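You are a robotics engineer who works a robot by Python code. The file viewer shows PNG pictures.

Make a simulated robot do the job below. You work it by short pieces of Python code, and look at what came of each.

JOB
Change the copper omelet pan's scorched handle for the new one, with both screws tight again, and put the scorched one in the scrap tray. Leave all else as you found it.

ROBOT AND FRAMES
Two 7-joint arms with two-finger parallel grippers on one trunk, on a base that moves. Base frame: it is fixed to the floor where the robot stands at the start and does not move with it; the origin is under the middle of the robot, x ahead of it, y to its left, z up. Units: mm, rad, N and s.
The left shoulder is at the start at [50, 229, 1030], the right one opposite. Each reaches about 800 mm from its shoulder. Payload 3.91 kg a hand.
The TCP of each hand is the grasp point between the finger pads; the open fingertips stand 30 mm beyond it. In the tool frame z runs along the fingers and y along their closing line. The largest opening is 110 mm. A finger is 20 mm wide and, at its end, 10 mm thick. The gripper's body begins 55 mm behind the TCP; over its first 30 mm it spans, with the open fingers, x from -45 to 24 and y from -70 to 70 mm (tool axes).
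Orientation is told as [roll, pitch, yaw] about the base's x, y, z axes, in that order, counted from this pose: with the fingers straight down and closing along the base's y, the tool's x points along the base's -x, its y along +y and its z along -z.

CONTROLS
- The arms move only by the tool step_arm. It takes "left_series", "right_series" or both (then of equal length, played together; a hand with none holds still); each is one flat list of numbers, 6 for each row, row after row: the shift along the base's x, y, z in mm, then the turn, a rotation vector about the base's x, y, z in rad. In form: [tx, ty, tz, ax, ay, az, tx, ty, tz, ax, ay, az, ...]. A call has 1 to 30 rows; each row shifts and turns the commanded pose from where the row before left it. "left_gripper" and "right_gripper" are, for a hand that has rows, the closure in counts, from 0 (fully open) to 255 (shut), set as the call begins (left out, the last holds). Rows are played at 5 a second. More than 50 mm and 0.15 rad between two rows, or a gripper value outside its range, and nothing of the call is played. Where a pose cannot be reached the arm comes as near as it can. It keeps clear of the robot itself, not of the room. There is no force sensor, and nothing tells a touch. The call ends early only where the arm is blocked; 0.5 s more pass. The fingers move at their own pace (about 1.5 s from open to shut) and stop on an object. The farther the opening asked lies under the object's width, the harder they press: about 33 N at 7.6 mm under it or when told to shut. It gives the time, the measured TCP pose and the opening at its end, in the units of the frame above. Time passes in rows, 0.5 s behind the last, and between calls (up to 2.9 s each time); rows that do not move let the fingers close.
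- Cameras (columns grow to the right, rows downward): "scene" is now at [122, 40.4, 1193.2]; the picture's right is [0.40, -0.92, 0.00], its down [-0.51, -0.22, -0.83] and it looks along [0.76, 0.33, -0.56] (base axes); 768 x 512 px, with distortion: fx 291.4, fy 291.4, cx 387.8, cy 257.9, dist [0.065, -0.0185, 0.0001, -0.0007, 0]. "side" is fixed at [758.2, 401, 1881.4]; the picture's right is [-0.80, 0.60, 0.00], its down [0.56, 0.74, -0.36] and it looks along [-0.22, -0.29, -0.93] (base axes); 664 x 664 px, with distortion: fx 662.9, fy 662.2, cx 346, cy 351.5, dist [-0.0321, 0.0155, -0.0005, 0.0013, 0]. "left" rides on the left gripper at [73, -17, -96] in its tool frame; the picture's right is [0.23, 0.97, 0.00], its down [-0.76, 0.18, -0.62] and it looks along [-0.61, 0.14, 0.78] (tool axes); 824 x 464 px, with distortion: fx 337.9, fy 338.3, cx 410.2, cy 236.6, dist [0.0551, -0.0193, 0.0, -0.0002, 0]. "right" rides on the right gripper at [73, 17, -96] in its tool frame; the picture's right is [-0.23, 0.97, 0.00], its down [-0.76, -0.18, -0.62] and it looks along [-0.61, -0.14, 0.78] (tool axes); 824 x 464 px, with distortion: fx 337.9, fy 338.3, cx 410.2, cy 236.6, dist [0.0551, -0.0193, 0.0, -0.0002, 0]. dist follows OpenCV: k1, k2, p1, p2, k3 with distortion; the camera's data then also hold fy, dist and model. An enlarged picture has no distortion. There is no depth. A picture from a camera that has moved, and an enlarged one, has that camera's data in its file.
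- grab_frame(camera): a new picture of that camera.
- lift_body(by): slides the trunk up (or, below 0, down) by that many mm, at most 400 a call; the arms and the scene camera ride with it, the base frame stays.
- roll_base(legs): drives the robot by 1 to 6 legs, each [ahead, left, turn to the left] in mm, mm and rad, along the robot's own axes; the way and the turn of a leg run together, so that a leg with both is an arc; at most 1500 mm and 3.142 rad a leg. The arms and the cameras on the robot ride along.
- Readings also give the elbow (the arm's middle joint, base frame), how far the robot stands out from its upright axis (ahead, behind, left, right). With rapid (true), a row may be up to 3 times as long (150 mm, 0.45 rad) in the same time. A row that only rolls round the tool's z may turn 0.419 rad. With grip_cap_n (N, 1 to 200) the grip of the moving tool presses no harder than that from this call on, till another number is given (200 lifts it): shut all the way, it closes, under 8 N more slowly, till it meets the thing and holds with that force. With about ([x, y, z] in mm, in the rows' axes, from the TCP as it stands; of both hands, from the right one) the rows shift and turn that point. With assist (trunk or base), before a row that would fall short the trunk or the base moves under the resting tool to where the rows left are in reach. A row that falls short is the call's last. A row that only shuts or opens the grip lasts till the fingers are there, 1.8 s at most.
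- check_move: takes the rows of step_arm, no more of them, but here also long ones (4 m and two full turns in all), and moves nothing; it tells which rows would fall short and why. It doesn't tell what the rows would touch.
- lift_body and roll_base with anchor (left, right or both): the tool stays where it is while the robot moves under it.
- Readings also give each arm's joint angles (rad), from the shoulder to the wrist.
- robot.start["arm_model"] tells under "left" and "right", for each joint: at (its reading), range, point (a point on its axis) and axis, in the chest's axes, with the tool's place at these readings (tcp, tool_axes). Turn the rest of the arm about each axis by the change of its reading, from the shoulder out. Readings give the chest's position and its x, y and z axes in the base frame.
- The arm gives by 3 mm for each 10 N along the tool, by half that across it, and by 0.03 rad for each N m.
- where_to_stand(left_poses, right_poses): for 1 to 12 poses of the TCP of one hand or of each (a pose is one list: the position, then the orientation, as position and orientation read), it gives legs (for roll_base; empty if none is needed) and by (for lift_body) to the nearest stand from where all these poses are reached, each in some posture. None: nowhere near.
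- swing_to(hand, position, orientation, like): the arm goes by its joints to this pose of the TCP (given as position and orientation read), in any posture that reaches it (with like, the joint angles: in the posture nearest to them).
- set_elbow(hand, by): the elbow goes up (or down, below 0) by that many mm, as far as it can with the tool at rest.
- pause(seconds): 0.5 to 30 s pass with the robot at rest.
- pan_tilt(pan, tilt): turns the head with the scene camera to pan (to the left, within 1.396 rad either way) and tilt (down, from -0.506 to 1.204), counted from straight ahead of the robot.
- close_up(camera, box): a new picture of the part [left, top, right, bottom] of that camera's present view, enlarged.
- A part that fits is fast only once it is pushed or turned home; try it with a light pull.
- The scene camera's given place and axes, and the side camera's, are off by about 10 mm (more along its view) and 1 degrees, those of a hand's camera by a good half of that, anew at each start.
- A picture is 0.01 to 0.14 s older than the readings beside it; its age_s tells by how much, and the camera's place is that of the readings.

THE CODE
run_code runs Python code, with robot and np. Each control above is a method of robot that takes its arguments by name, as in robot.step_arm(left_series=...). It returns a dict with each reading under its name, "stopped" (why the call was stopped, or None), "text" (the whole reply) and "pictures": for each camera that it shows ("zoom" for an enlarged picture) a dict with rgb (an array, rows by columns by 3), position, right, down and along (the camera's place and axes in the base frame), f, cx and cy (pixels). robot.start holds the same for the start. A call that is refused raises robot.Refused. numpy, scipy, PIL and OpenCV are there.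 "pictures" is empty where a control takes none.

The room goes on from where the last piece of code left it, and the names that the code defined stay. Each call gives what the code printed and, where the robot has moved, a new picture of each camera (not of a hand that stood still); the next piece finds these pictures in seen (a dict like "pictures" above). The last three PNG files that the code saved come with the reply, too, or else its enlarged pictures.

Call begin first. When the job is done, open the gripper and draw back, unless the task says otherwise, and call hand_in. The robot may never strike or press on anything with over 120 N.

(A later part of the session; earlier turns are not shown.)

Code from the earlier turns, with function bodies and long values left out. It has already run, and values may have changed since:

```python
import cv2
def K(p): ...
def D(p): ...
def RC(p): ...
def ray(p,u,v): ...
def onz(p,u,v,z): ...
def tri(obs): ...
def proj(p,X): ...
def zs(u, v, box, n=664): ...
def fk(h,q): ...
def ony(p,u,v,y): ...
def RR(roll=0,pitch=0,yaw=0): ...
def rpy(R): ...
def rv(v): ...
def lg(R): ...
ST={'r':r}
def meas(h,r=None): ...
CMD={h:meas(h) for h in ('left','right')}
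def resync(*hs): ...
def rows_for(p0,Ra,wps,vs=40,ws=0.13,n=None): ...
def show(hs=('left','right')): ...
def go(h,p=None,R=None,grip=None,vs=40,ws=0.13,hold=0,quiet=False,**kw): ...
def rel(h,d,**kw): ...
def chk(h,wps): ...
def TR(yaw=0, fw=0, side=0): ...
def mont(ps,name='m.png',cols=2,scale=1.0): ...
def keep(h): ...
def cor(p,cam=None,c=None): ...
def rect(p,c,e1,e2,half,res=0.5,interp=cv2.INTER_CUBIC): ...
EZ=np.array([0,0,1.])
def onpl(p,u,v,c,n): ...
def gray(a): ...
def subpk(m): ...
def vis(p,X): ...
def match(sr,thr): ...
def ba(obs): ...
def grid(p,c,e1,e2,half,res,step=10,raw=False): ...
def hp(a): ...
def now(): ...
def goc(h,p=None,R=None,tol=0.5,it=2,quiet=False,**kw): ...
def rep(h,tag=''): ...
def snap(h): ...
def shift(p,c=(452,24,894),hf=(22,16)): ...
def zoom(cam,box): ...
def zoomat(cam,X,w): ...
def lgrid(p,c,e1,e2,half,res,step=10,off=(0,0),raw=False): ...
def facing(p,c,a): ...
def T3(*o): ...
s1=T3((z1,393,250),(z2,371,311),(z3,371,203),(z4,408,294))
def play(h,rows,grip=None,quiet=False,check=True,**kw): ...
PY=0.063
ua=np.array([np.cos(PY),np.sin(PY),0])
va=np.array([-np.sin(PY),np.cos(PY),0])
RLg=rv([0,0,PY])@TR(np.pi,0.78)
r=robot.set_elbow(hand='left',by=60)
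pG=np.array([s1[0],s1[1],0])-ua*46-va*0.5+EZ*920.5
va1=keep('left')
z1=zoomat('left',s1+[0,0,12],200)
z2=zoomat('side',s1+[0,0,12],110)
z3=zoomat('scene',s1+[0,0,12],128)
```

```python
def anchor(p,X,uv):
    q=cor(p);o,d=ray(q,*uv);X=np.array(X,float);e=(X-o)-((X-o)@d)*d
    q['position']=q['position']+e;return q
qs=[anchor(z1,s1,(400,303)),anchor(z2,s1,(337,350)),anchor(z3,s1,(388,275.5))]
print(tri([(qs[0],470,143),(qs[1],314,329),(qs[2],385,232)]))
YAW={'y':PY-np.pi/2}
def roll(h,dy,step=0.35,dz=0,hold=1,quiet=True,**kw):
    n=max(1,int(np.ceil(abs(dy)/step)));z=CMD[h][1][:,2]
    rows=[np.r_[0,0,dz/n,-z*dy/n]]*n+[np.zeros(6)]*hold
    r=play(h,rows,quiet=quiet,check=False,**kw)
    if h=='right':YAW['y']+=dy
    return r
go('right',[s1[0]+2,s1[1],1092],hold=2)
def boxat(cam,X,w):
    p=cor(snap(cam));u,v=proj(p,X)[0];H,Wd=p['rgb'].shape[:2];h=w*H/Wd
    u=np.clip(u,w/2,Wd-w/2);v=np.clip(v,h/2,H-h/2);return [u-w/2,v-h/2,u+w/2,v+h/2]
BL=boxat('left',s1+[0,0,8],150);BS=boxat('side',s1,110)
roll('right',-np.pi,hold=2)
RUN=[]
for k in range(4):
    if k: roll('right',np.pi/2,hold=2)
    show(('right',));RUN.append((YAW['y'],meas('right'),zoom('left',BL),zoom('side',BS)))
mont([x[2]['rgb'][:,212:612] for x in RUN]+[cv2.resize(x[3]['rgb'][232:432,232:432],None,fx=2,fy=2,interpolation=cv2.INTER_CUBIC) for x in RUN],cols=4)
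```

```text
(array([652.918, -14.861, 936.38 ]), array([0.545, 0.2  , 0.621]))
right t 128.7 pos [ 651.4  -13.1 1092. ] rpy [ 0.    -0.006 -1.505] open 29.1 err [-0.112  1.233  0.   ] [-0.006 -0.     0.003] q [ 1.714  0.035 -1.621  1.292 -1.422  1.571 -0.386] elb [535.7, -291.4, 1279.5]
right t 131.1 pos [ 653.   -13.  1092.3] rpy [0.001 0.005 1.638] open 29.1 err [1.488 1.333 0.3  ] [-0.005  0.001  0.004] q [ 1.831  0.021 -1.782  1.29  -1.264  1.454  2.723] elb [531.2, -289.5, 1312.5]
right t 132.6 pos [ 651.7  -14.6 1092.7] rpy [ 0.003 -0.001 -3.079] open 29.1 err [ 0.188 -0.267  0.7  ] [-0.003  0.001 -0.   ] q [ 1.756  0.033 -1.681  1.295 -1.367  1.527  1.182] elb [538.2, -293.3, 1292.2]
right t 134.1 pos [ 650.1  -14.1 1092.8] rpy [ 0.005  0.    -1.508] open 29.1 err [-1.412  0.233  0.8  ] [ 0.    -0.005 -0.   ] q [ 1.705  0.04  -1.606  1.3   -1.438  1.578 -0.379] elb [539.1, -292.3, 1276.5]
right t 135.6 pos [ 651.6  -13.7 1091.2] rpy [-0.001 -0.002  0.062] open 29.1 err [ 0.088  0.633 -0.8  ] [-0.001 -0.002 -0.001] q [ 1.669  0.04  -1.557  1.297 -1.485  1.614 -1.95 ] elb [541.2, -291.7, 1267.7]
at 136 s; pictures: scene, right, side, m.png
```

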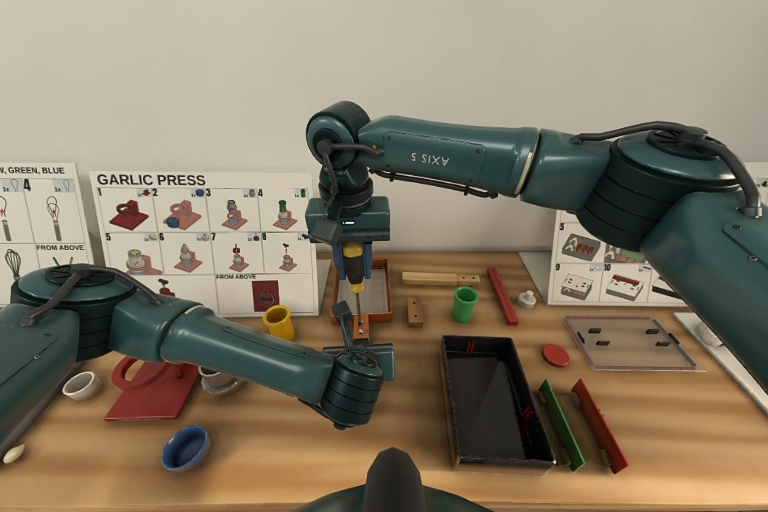

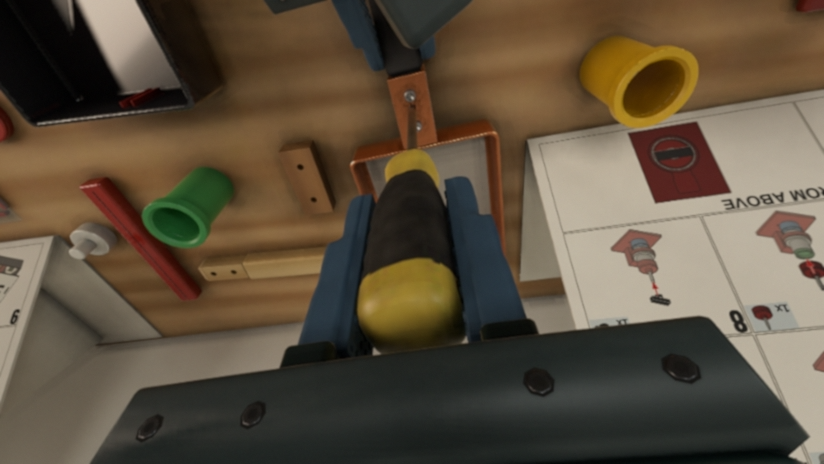

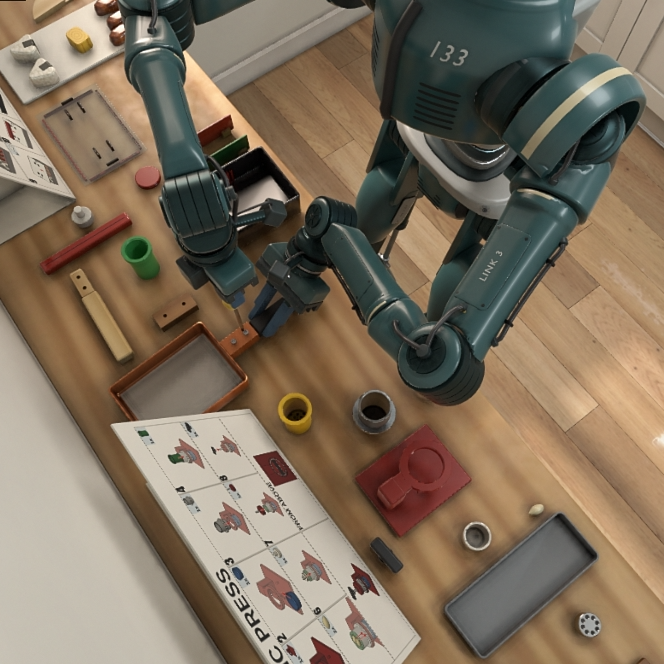

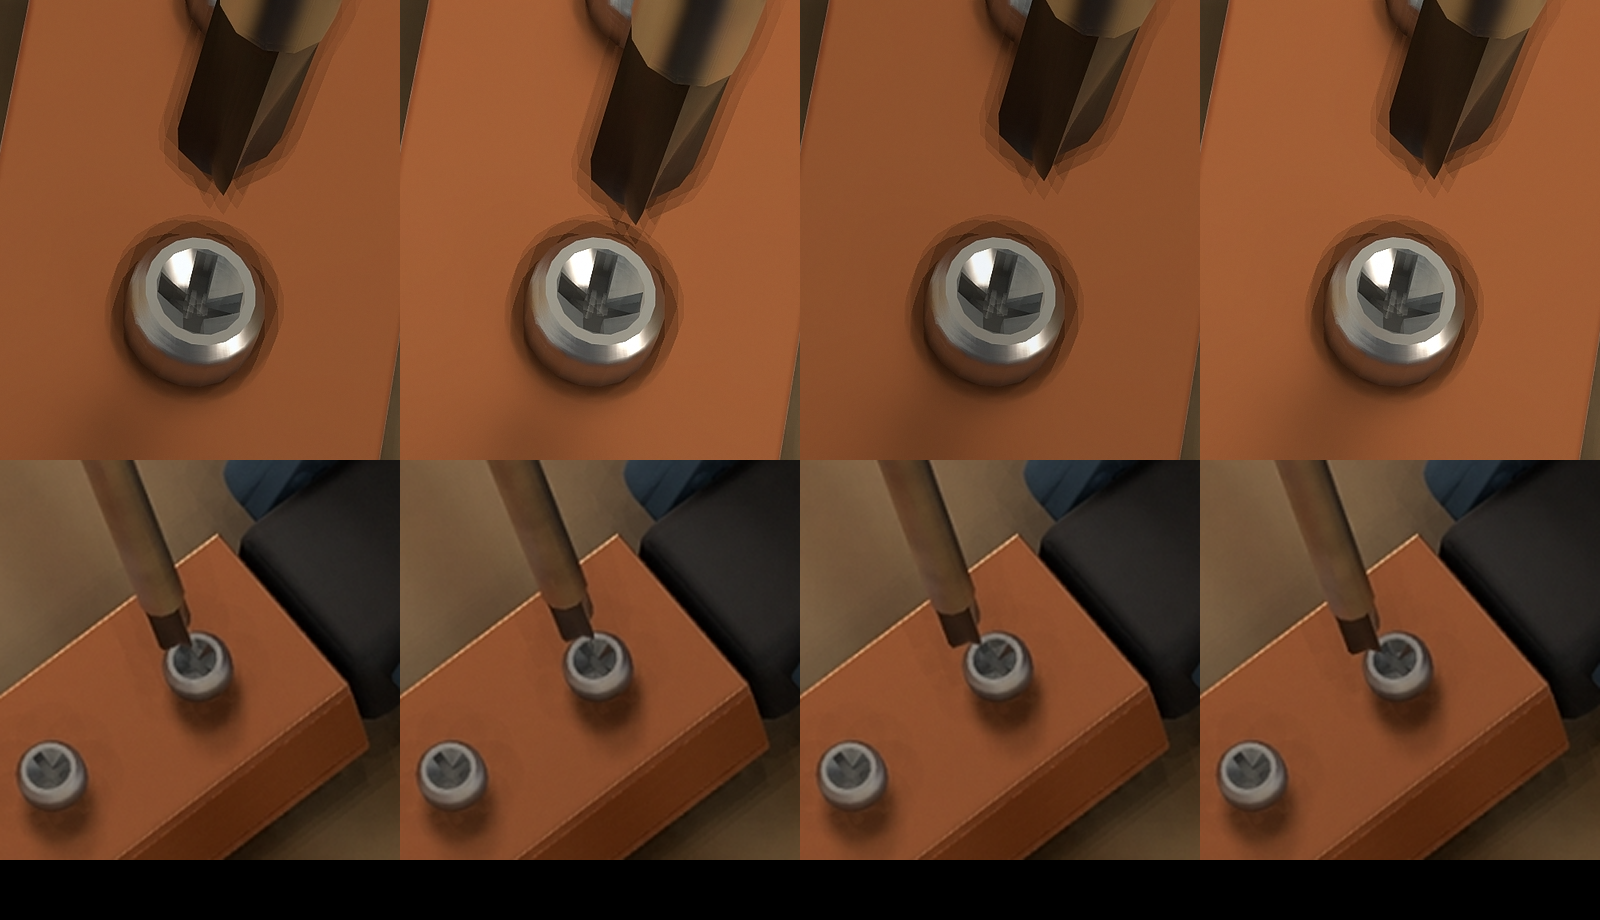

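```python
def vview(p,X,uv=None,half=(8,14),res=0.06,up=9):
    q=anchor(p,X,uv) if uv is not None else cor(p)
    e=np.cross(np.array(X)-q['position'],EZ);e/=np.linalg.norm(e)
    return lgrid(q,X,e,-EZ,half,res,step=2,off=(0,-up),raw=True),e
uvL=(413,290);uvS=(232+199/2,232+201/2)
ims=[vview(x[2],s1,uvL,up=14)[0] for x in RUN]+[vview(x[3],s1,uvS,up=14)[0] for x in RUN]
print(vview(RUN[0][2],s1,uvL)[1],vview(RUN[0][3],s1,uvS)[1])
mont(ims,cols=4)
```

```text
[-0.105 -0.994  0.   ] [-0.966  0.257  0.   ]
at 136 s; pictures: m.png
```

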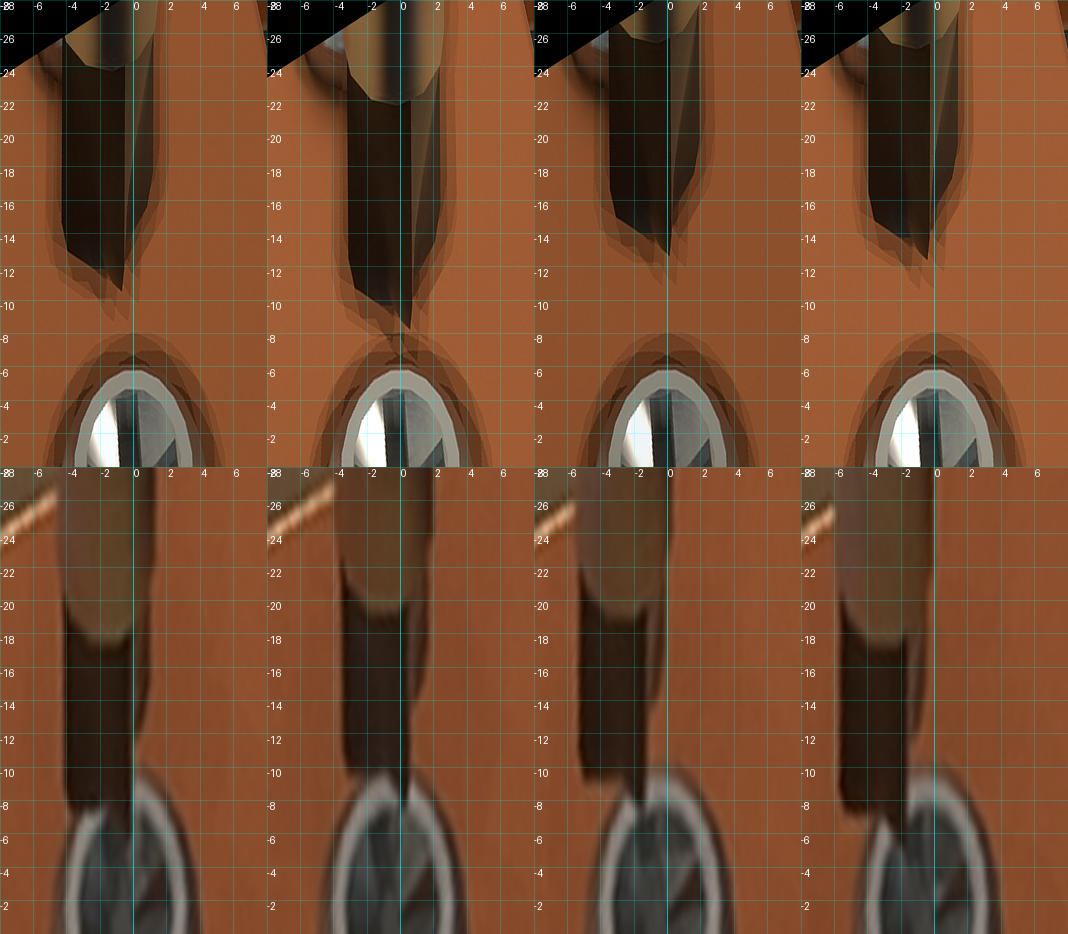

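```python
O0=np.array([0.75,0.36,0]);BIAS=np.array([-0.1,0.8,0])
def runout(y): return rv([0,0,y])@O0
def tcpfor(X,z,y=None):
    y=YAW['y'] if y is None else y
    p=np.array(X,float)-BIAS-runout(y);p[2]=z;return p
roll('right',-3*np.pi/2,hold=1)
go('right',tcpfor(s1,1086),vs=3,hold=3)
uvS=(232+197/2,232+203/2)
def look(X=None,uvl=None,uvs=None,name='m.png'):
    X=s1 if X is None else X
    a=zoom('left',BL);b=zoom('side',BS)
    u,v=np.round(uvs or uvS).astype(int)
    ul=int((uvl or uvL)[0]);ul=int(np.clip(ul,200,624))
    mont([a['rgb'][:,ul-200:ul+200],cv2.resize(b['rgb'][v-115:v+115,u-100:u+100],None,fx=2,fy=2,interpolation=cv2.INTER_CUBIC),
      np.hstack([vview(a,X,uvl or uvL,half=(7,16),res=0.07,up=9)[0],vview(b,X,uvs or uvS,half=(7,16),res=0.07,up=9)[0]])],cols=3,name=name)
    return a,b
a,b=look()
```

```text
right t 140.1 pos [ 650.1  -14.9 1085.6] rpy [0.    0.    1.638] open 29.1 err [ 0.082  0.959 -0.4  ] [0.    0.    0.004] q [ 1.824  0.026 -1.785  1.302 -1.269  1.443  2.73 ] elb [533.6, -288.9, 1308.1]
at 140 s; pictures: scene, right, side, m.png
```

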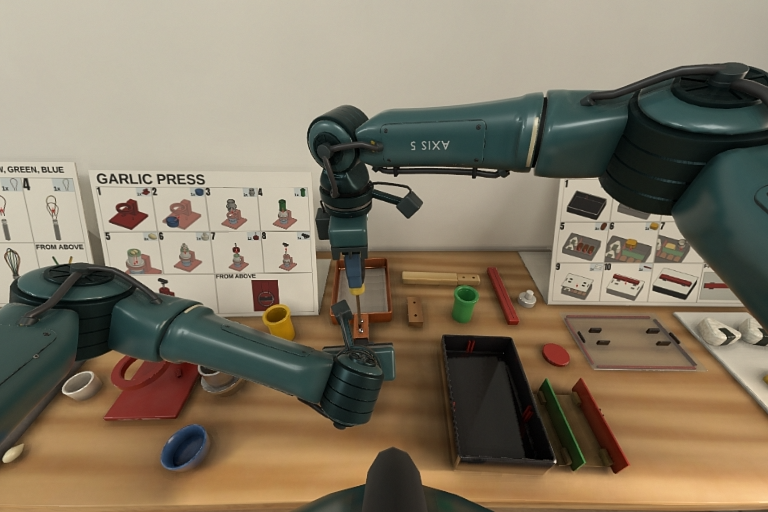

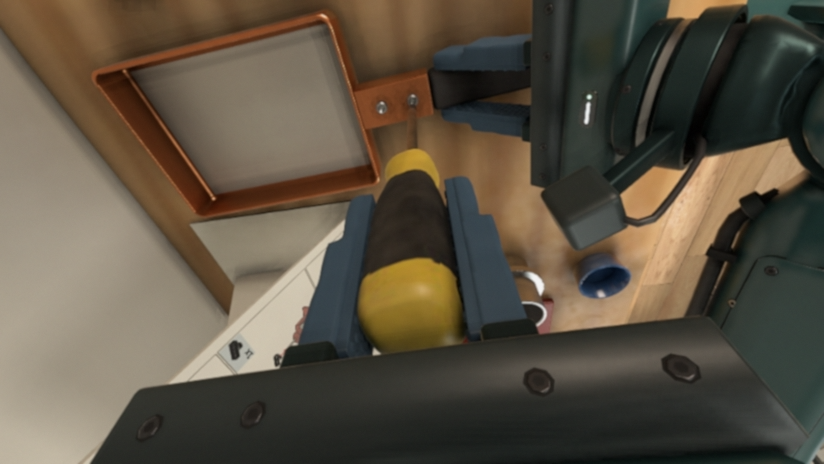

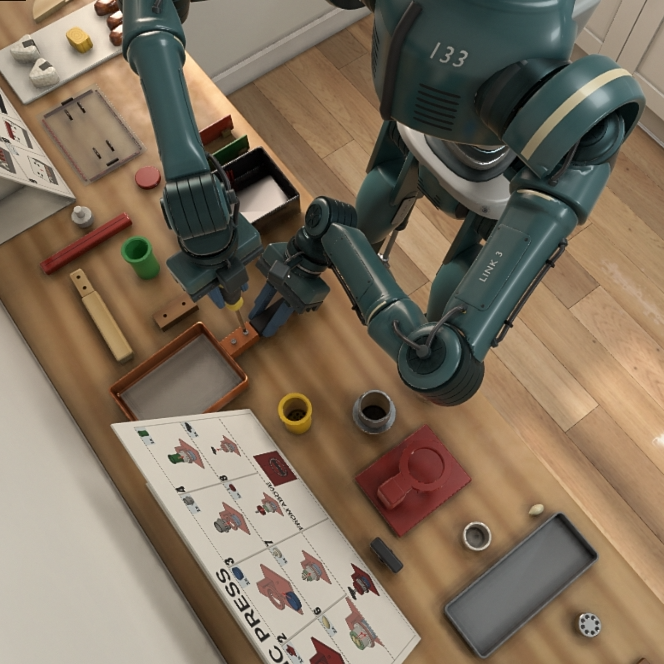

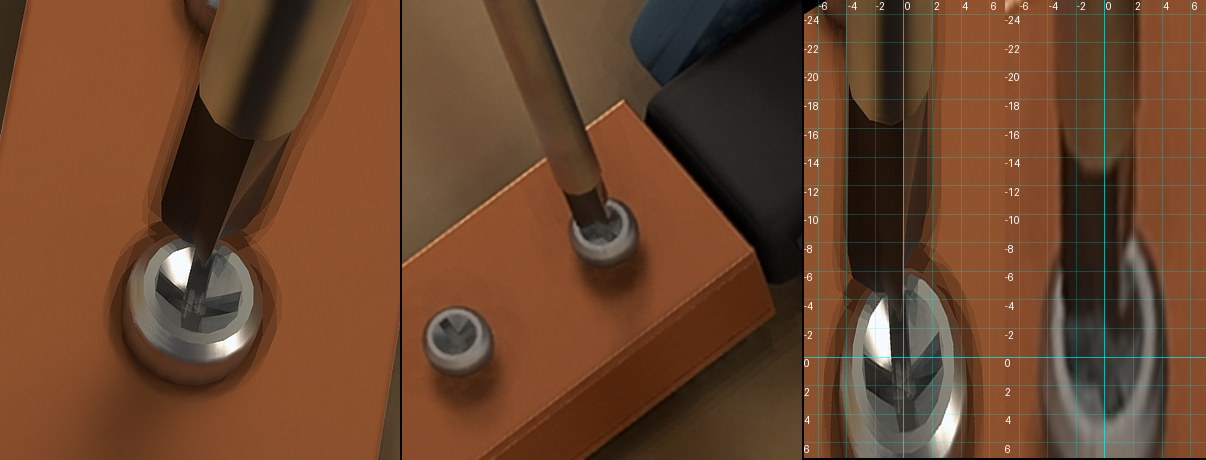

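```python
BIAS+=np.array([0.6,0.9,0])
ims=[]
for z in (1083,1081,1079,1077):
    go('right',tcpfor(s1,z),vs=2,hold=2)
    print('   left',ST['r']['left_position'],ST['r']['left_orientation'])
    ims.append(zoom('left',BL)['rgb'][:,212:612])
mont(ims,cols=4,name='n.png')
a,b=look()
```

```text
right t 141.0 pos [ 649.3  -15.4 1083. ] rpy [0.    0.    1.638] open 29.1 err [-0.118  1.359  0.   ] [0.    0.    0.004] q [ 1.82   0.031 -1.789  1.316 -1.274  1.436  2.737] elb [532.8, -290.2, 1305.9]
   left [602.3, -18.4, 919.0] [-0.002, 0.78, -3.077]
right t 141.7 pos [ 649.4  -17.1 1081.4] rpy [-0.001  0.     1.63 ] open 29.1 err [-0.018 -0.341  0.4  ] [ 0.    -0.001 -0.004] q [ 1.819  0.035 -1.792  1.319 -1.276  1.433  2.745] elb [534.0, -290.8, 1306.7]
   left [602.3, -18.4, 919.0] [-0.002, 0.78, -3.077]
right t 142.4 pos [ 649.9  -16.4 1079.9] rpy [-0.004 -0.004  1.631] open 29.1 err [0.482 0.359 0.9  ] [ 0.004 -0.004 -0.003] q [ 1.817  0.035 -1.794  1.323 -1.281  1.426  2.749] elb [530.5, -292.7, 1304.7]
   left [602.3, -18.4, 919.0] [-0.002, 0.78, -3.077]
right t 143.1 pos [ 650.1  -16.3 1079.5] rpy [-0.004 -0.004  1.63 ] open 29.1 err [0.682 0.459 2.5  ] [ 0.004 -0.004 -0.004] q [ 1.815  0.035 -1.794  1.321 -1.281  1.426  2.747] elb [530.5, -292.7, 1304.7]
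   left [602.1, -18.4, 919.0] [-0.002, 0.78, -3.077]
at 143 s; pictures: scene, right, side, n.png, m.png
```

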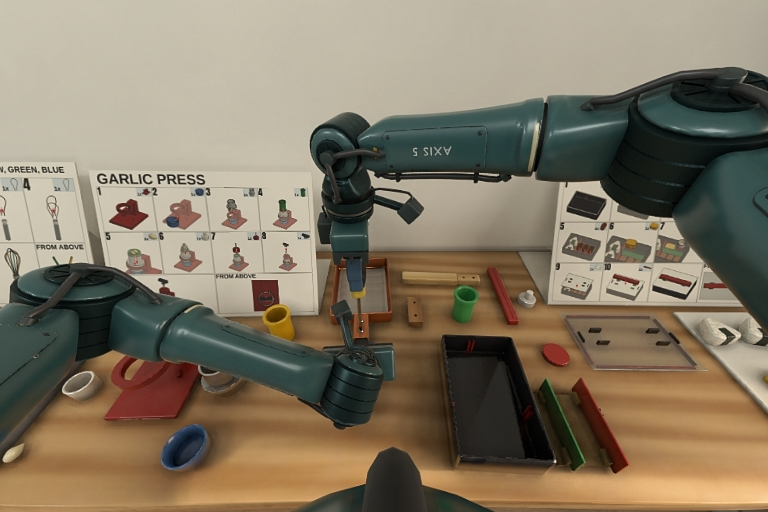

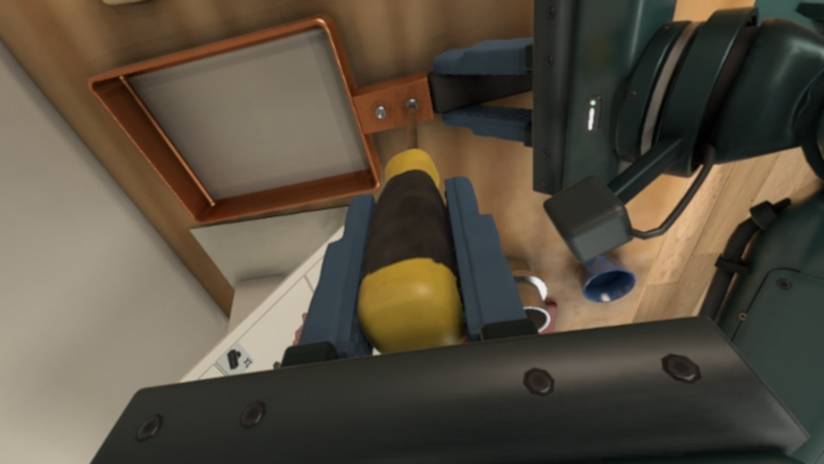

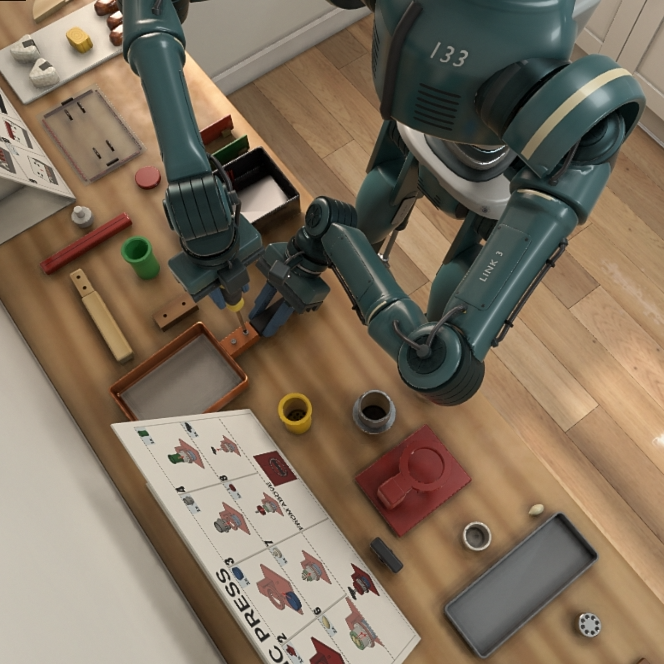

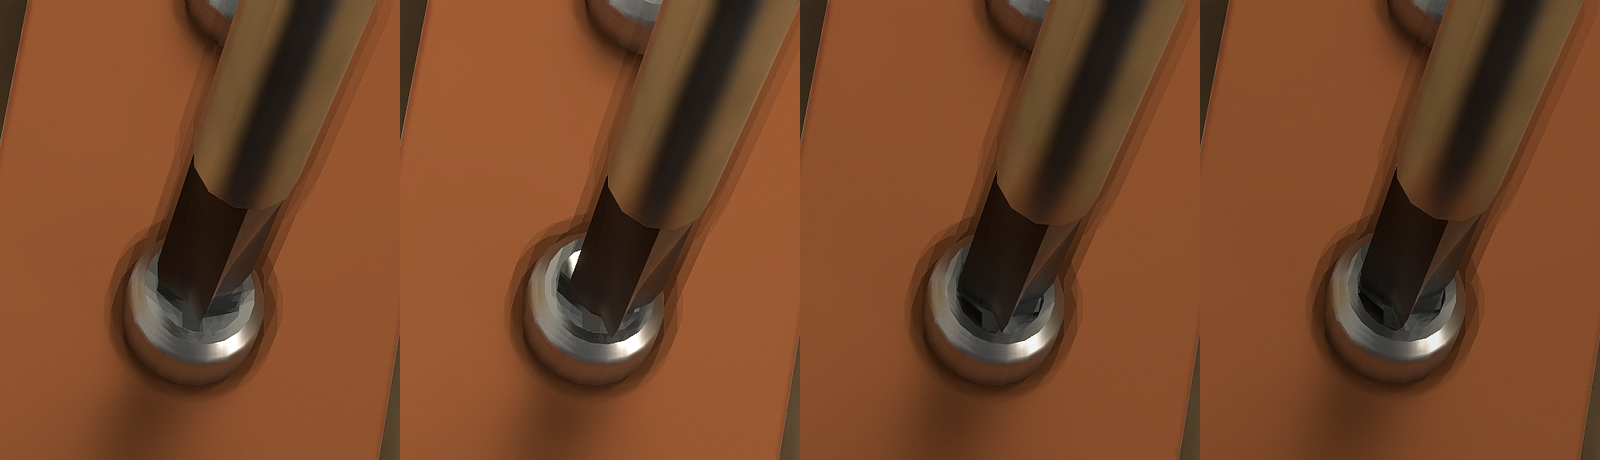

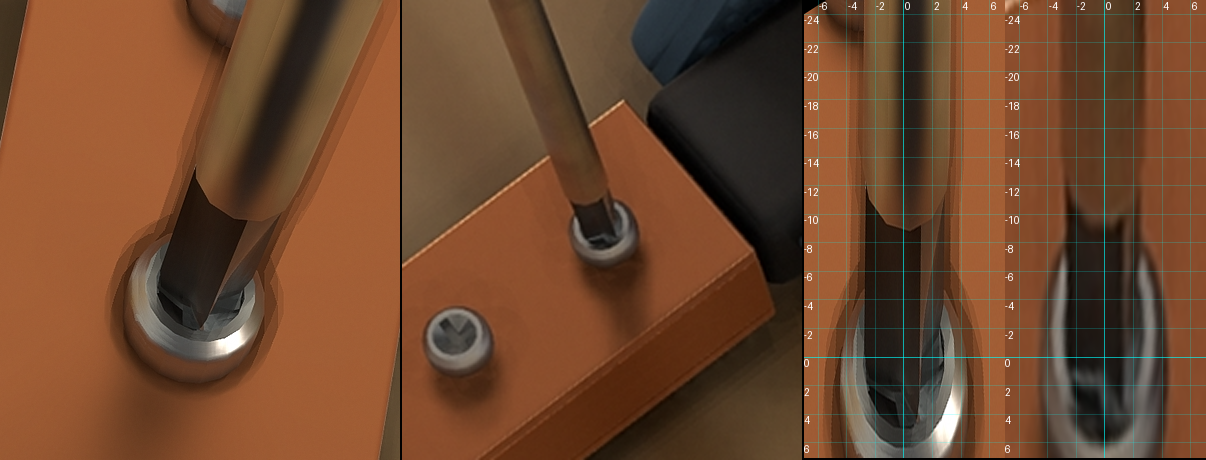

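```python
def turn(X,dy,z1=None,step=0.12,hold=1,quiet=False):
    n=max(1,int(np.ceil(abs(dy)/step)));y0=YAW['y'];z0=CMD['right'][0][2];z1=z0 if z1 is None else z1
    P=[CMD['right'][0]]+[tcpfor(X,z0+(z1-z0)*k/n,y0+dy*k/n) for k in range(1,n+1)]
    rows=[np.r_[P[k+1]-P[k],0,0,dy/n] for k in range(n)]+[np.zeros(6)]*hold
    try: play('right',rows,quiet=quiet,check=False)
    finally:
        yy=rpy(CMD['right'][1])[2];YAW['y']=yy+2*np.pi*np.round((y0+dy-yy)/2/np.pi)
BIAS+=np.array([-0.3,-0.4,0])
go('right',tcpfor(s1,1076),hold=1)
ims=[]
for k in range(4):
    turn(s1,0.2,step=0.07);print('   left',ST['r']['left_position'],ST['r']['left_orientation'])
    ims.append(zoom('left',BL)['rgb'][:,212:612])
mont(ims,cols=4,name='n.png')
```

```text
right t 143.7 pos [ 650.2  -16.2 1079.5] rpy [-0.004 -0.002  1.63 ] open 29.1 err [0.482 0.159 3.5  ] [ 0.002 -0.004 -0.004] q [ 1.815  0.033 -1.794  1.318 -1.281  1.428  2.747] elb [533.4, -289.8, 1303.8]
right t 144.9 pos [ 650.1  -15.3 1079.5] rpy [-0.003 -0.002  1.829] open 29.1 err [0.246 0.964 3.5  ] [ 0.003 -0.002 -0.005] q [ 1.805  0.037 -1.778  1.318 -1.293  1.436  2.548] elb [534.7, -293.9, 1302.5]
   left [601.8, -18.4, 919.0] [-0.002, 0.78, -3.077]
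right t 145.9 pos [ 650.   -15.2 1079.5] rpy [-0.005 -0.005  2.029] open 29.1 err [0.031 0.944 3.5  ] [ 0.007 -0.002 -0.005] q [ 1.794  0.04  -1.765  1.319 -1.307  1.447  2.353] elb [534.7, -294.2, 1300.0]
   left [601.9, -18.4, 919.0] [-0.002, 0.778, -3.077]
right t 146.8 pos [ 650.2  -15.  1079.4] rpy [-0.003 -0.002  2.23 ] open 29.1 err [0.143 1.003 3.4  ] [ 0.003 -0.001 -0.004] q [ 1.784  0.04  -1.752  1.316 -1.321  1.457  2.152] elb [534.8, -293.3, 1298.9]
   left [601.9, -18.4, 919.0] [-0.002, 0.78, -3.077]
right t 147.8 pos [ 650.5  -15.1 1079.5] rpy [-0.005 -0.001  2.434] open 29.1 err [0.384 0.747 3.5  ] [ 0.004 -0.002  0.   ] q [ 1.773  0.042 -1.738  1.316 -1.332  1.466  1.948] elb [534.8, -291.5, 1291.5]
   left [601.9, -18.4, 919.0] [-0.002, 0.78, -3.077]
at 148 s; pictures: scene, right, side, n.png
```

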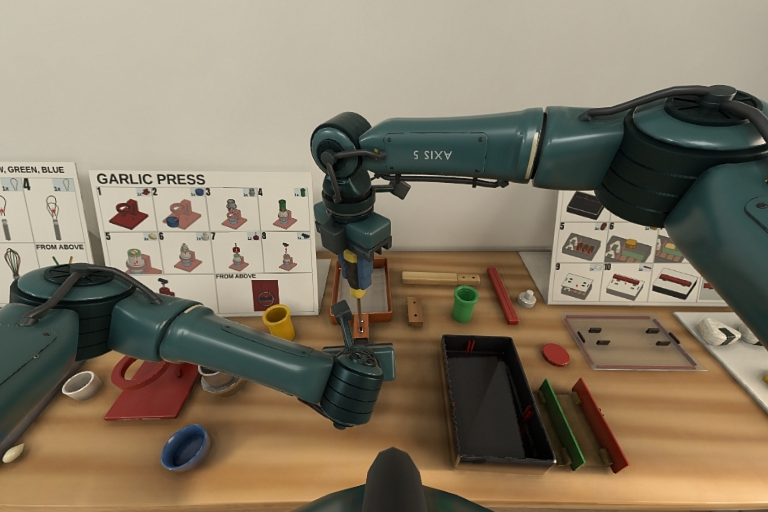

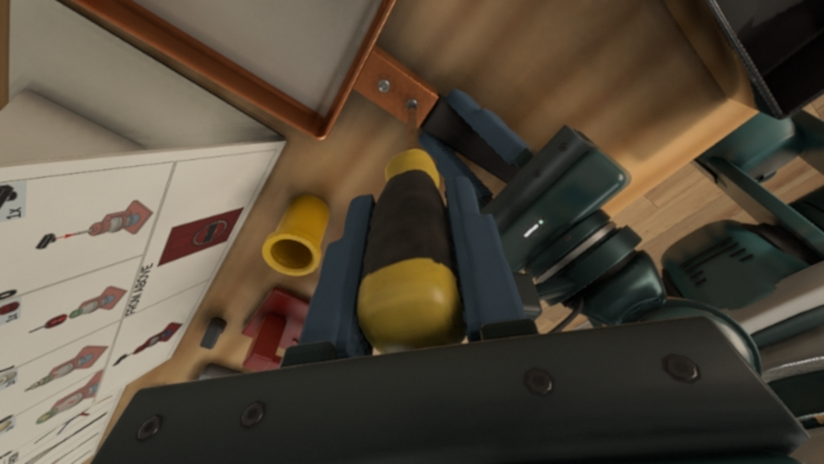

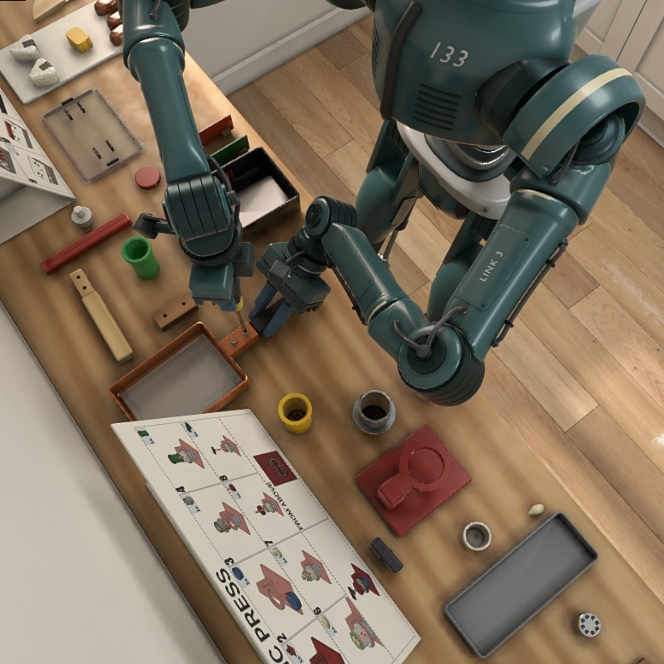

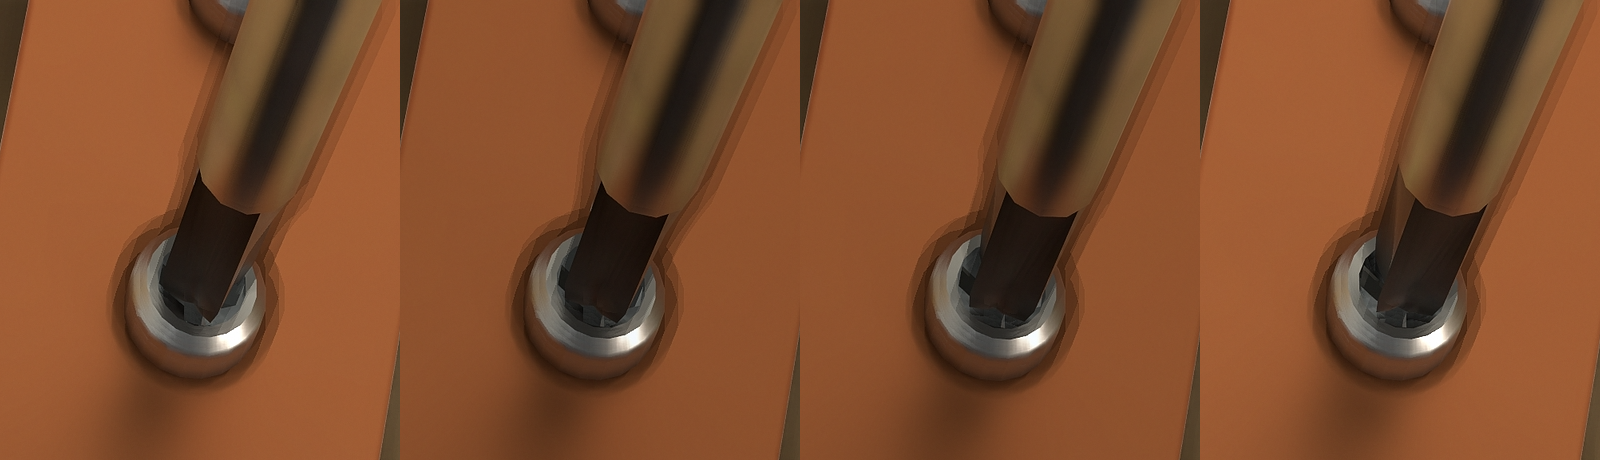

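```python
ims=[]
Y0=PY-3*np.pi/2
for y in (Y0+np.pi,Y0+7*np.pi/4):
    turn(s1,y-YAW['y'],z1=CMD['right'][0][2]+0.3)
    ims.append(zoom('left',BL)['rgb'][:,212:612])
rel('right',[0,0,6],vs=3,hold=1);ims.append(zoom('left',BL)['rgb'][:,212:612])
rel('right',[0,0,6],vs=3,hold=1);ims.append(zoom('left',BL)['rgb'][:,212:612])
mont(ims,cols=4,name='n.png')
a,b=look()
```

```text
right t 152.3 pos [ 649.3  -15.2 1079.2] rpy [ 0.005  0.006 -1.513] open 29.1 err [ 0.395 -0.293  2.9  ] [ 0.006 -0.005 -0.005] q [ 1.691  0.051 -1.625  1.321 -1.445  1.548 -0.367] elb [538.1, -296.8, 1270.4]
right t 156.7 pos [ 649.8  -16.4 1079.2] rpy [ 0.    -0.002  0.846] open 29.1 err [0.714 0.034 2.6  ] [ 0.001 -0.001 -0.002] q [ 1.646  0.052 -1.562  1.323 -1.504  1.599 -2.719] elb [540.9, -298.1, 1257.4]
right t 157.3 pos [ 648.3  -15.5 1082. ] rpy [ 0.002 -0.002  0.846] open 29.1 err [-0.786  0.934 -0.6  ] [ 0.003  0.    -0.002] q [ 1.649  0.052 -1.557  1.321 -1.499  1.604 -2.721] elb [542.2, -296.5, 1257.3]
right t 158.1 pos [ 649.   -16.2 1087.6] rpy [ 0.002 -0.003  0.846] open 29.1 err [-0.086  0.234 -1.   ] [ 0.004 -0.    -0.002] q [ 1.658  0.052 -1.55   1.323 -1.492  1.613 -2.719] elb [539.5, -296.2, 1259.5]
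at 158 s; pictures: scene, right, side, n.png, m.png
```

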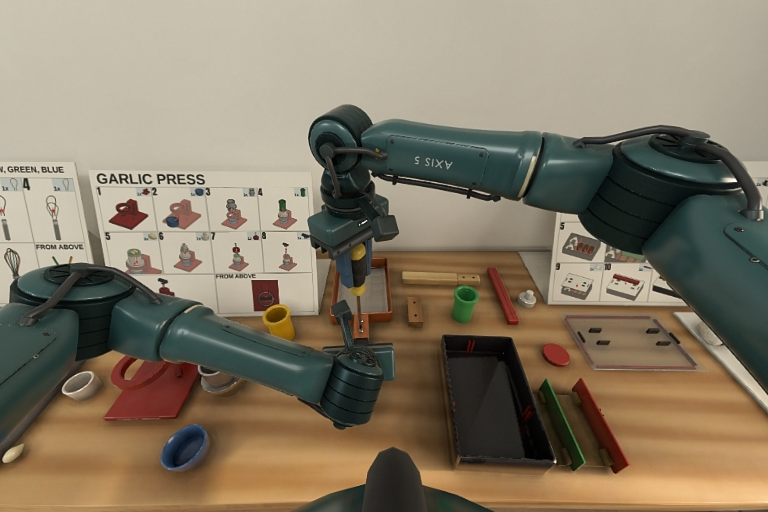

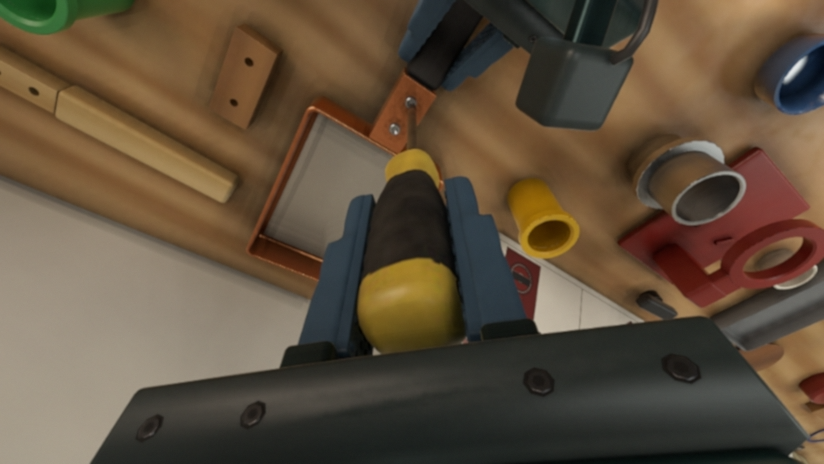

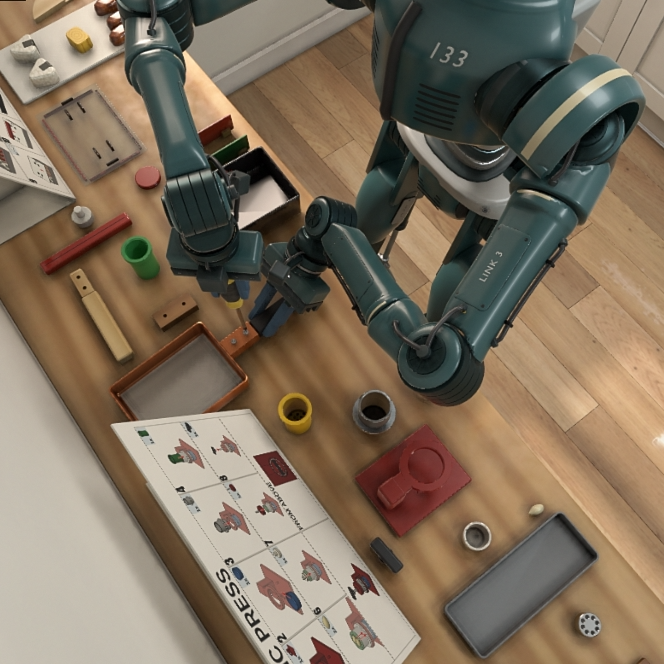

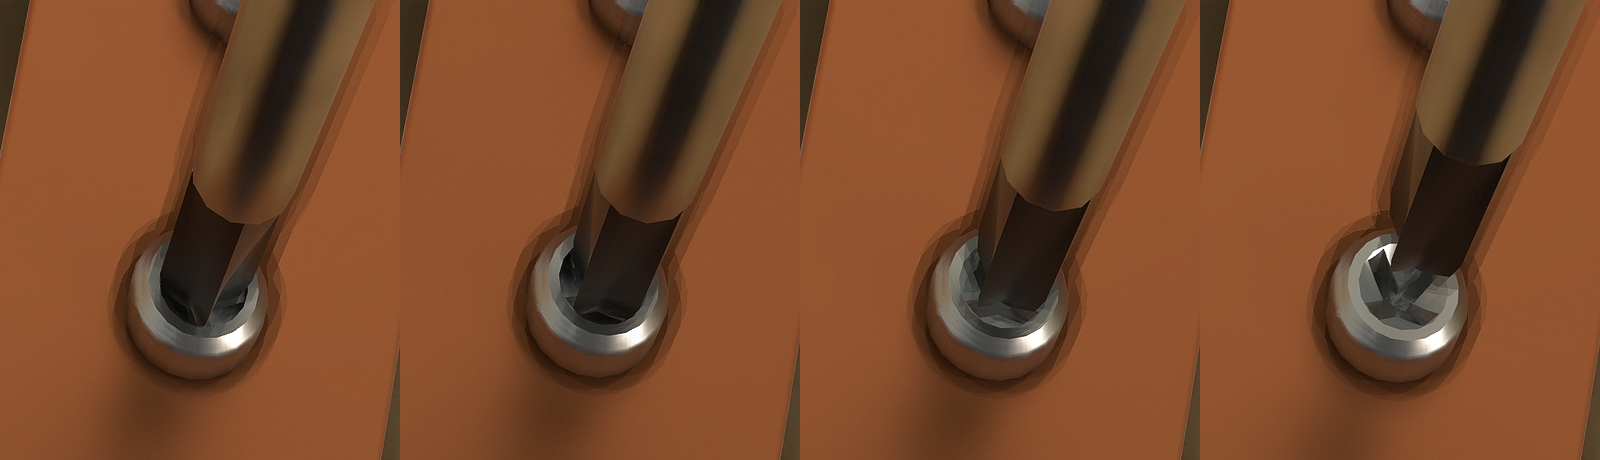

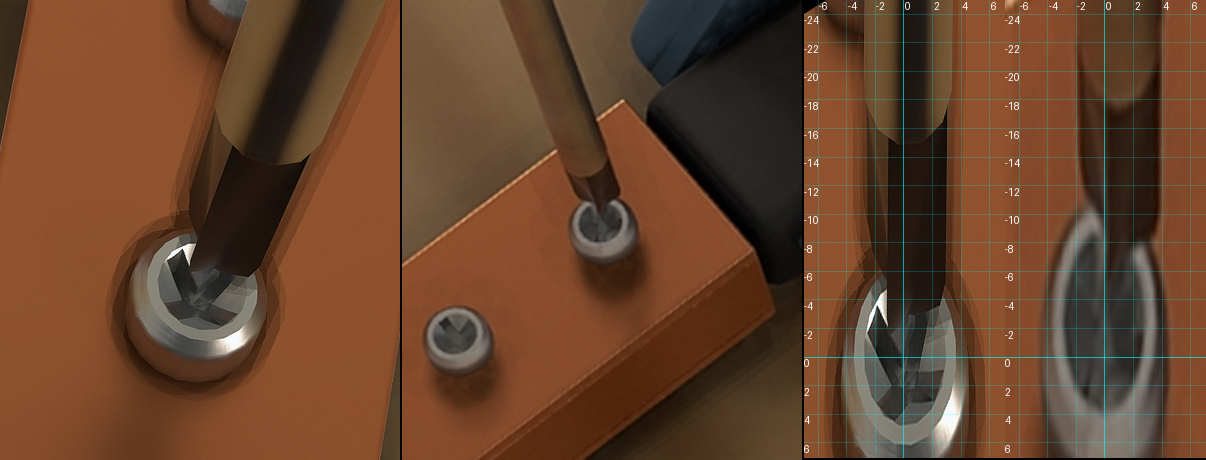

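```python
BIAS=np.array([-0.2,1.2,0])
def stroke(X,zc,ystart,dy,rise=0.5,press=4,lift=8):
    # zc: TCP height at seated contact
    go('right',tcpfor(X,zc+lift),vs=4,quiet=True)
    roll('right',ystart-YAW['y'],hold=0)
    go('right',tcpfor(X,zc+4),vs=3,hold=1,quiet=True)
    go('right',tcpfor(X,zc-press),vs=2,hold=1,quiet=True);za=meas('right')[0][2]
    i0=zoom('left',BL)['rgb']
    turn(X,dy,z1=zc-press+rise,quiet=True);zb=meas('right')[0][2];ye=lg(meas('right')[1]@CMD['right'][1].T)
    i1=zoom('left',BL)['rgb']
    go('right',tcpfor(X,zc+lift+rise),vs=3,hold=1,quiet=True)
    i2=zoom('left',BL)['rgb']
    print('t',ST['r']['t'],'z seated',za,'->',zb,'rot err',ye,'yaw',round(YAW['y'],3),'left',ST['r']['left_position'])
    return [i0,i1,i2]
YA=Y0+np.pi/4
ims=[]
zc=1080.2
for k in range(2):
    ims+=[i[:,262:562] for i in stroke(s1,zc,YA,3*np.pi/2)];zc+=0.5
mont(ims,cols=6,name='n.png')
a,b=look()
```

```text
t 173.9 z seated 1080.3 -> 1080.9 rot err [ 0.006 -0.004 -0.001] yaw 0.848 left [602.2, -18.4, 919.0]
t 188.9 z seated 1079.4 -> 1080.3 rot err [-0.001 -0.001 -0.005] yaw 0.848 left [602.2, -18.4, 919.0]
at 189 s; pictures: scene, side, n.png, m.png
```

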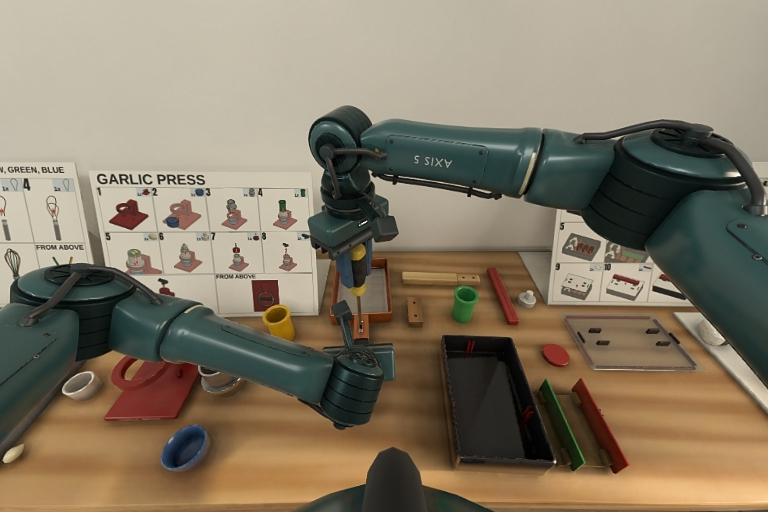

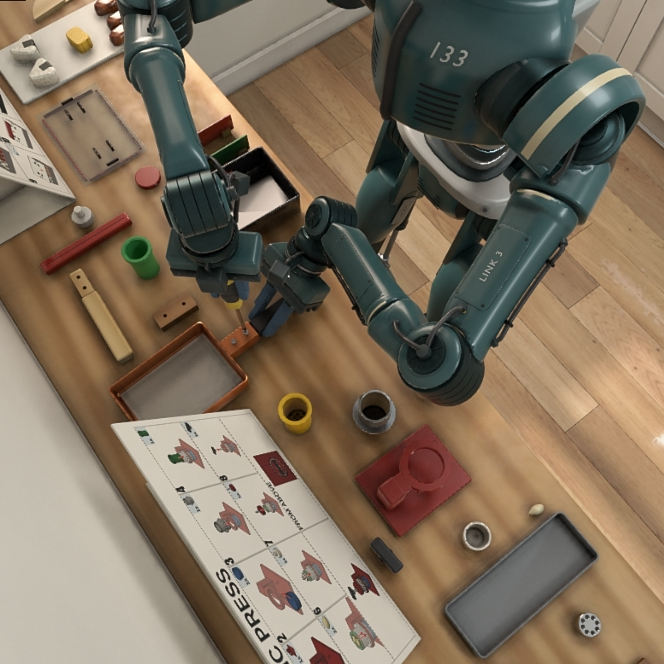

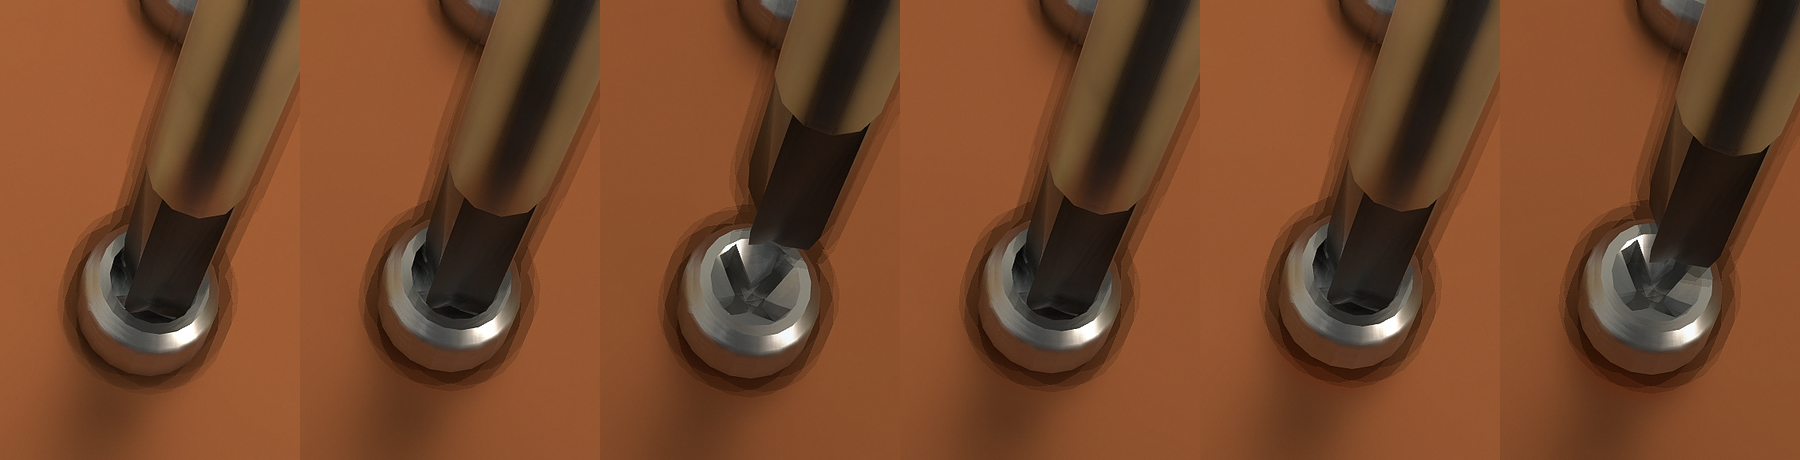

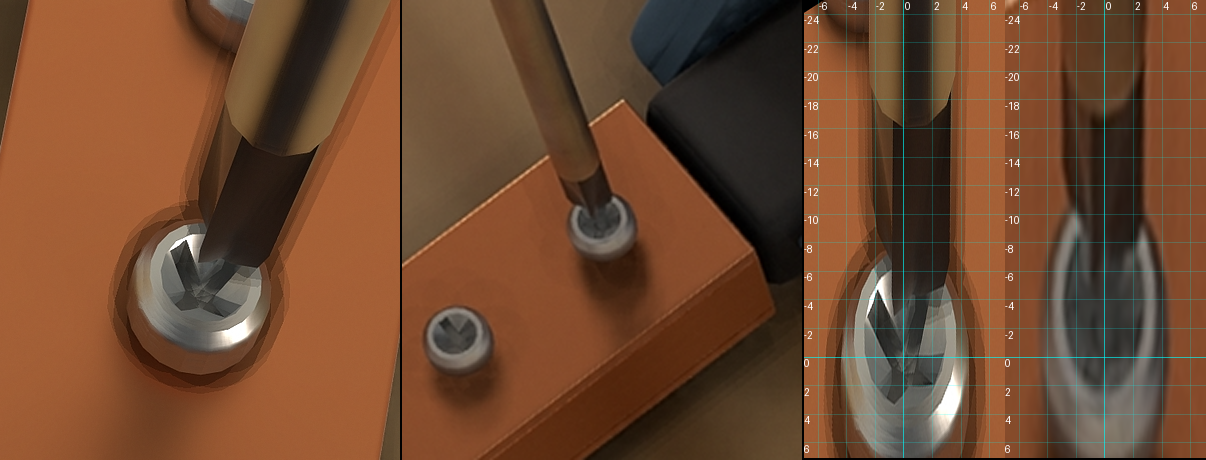

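```python
ims=[]
for k in range(2):
    ims+=[i[:,262:562] for i in stroke(s1,zc,YA,3*np.pi/2,press=3.5)];zc+=0.5
mont(ims,cols=6,name='n.png')
a,b=look()
```

```text
t 204.3 z seated 1079.7 -> 1081.8 rot err [ 0.006 -0.002 -0.003] yaw 0.848 left [603.8, -18.4, 920.0]
t 219.7 z seated 1081.5 -> 1081.0 rot err [ 0.007 -0.002 -0.008] yaw 0.848 left [602.3, -18.1, 919.3]
at 220 s; pictures: scene, side, n.png, m.png
```

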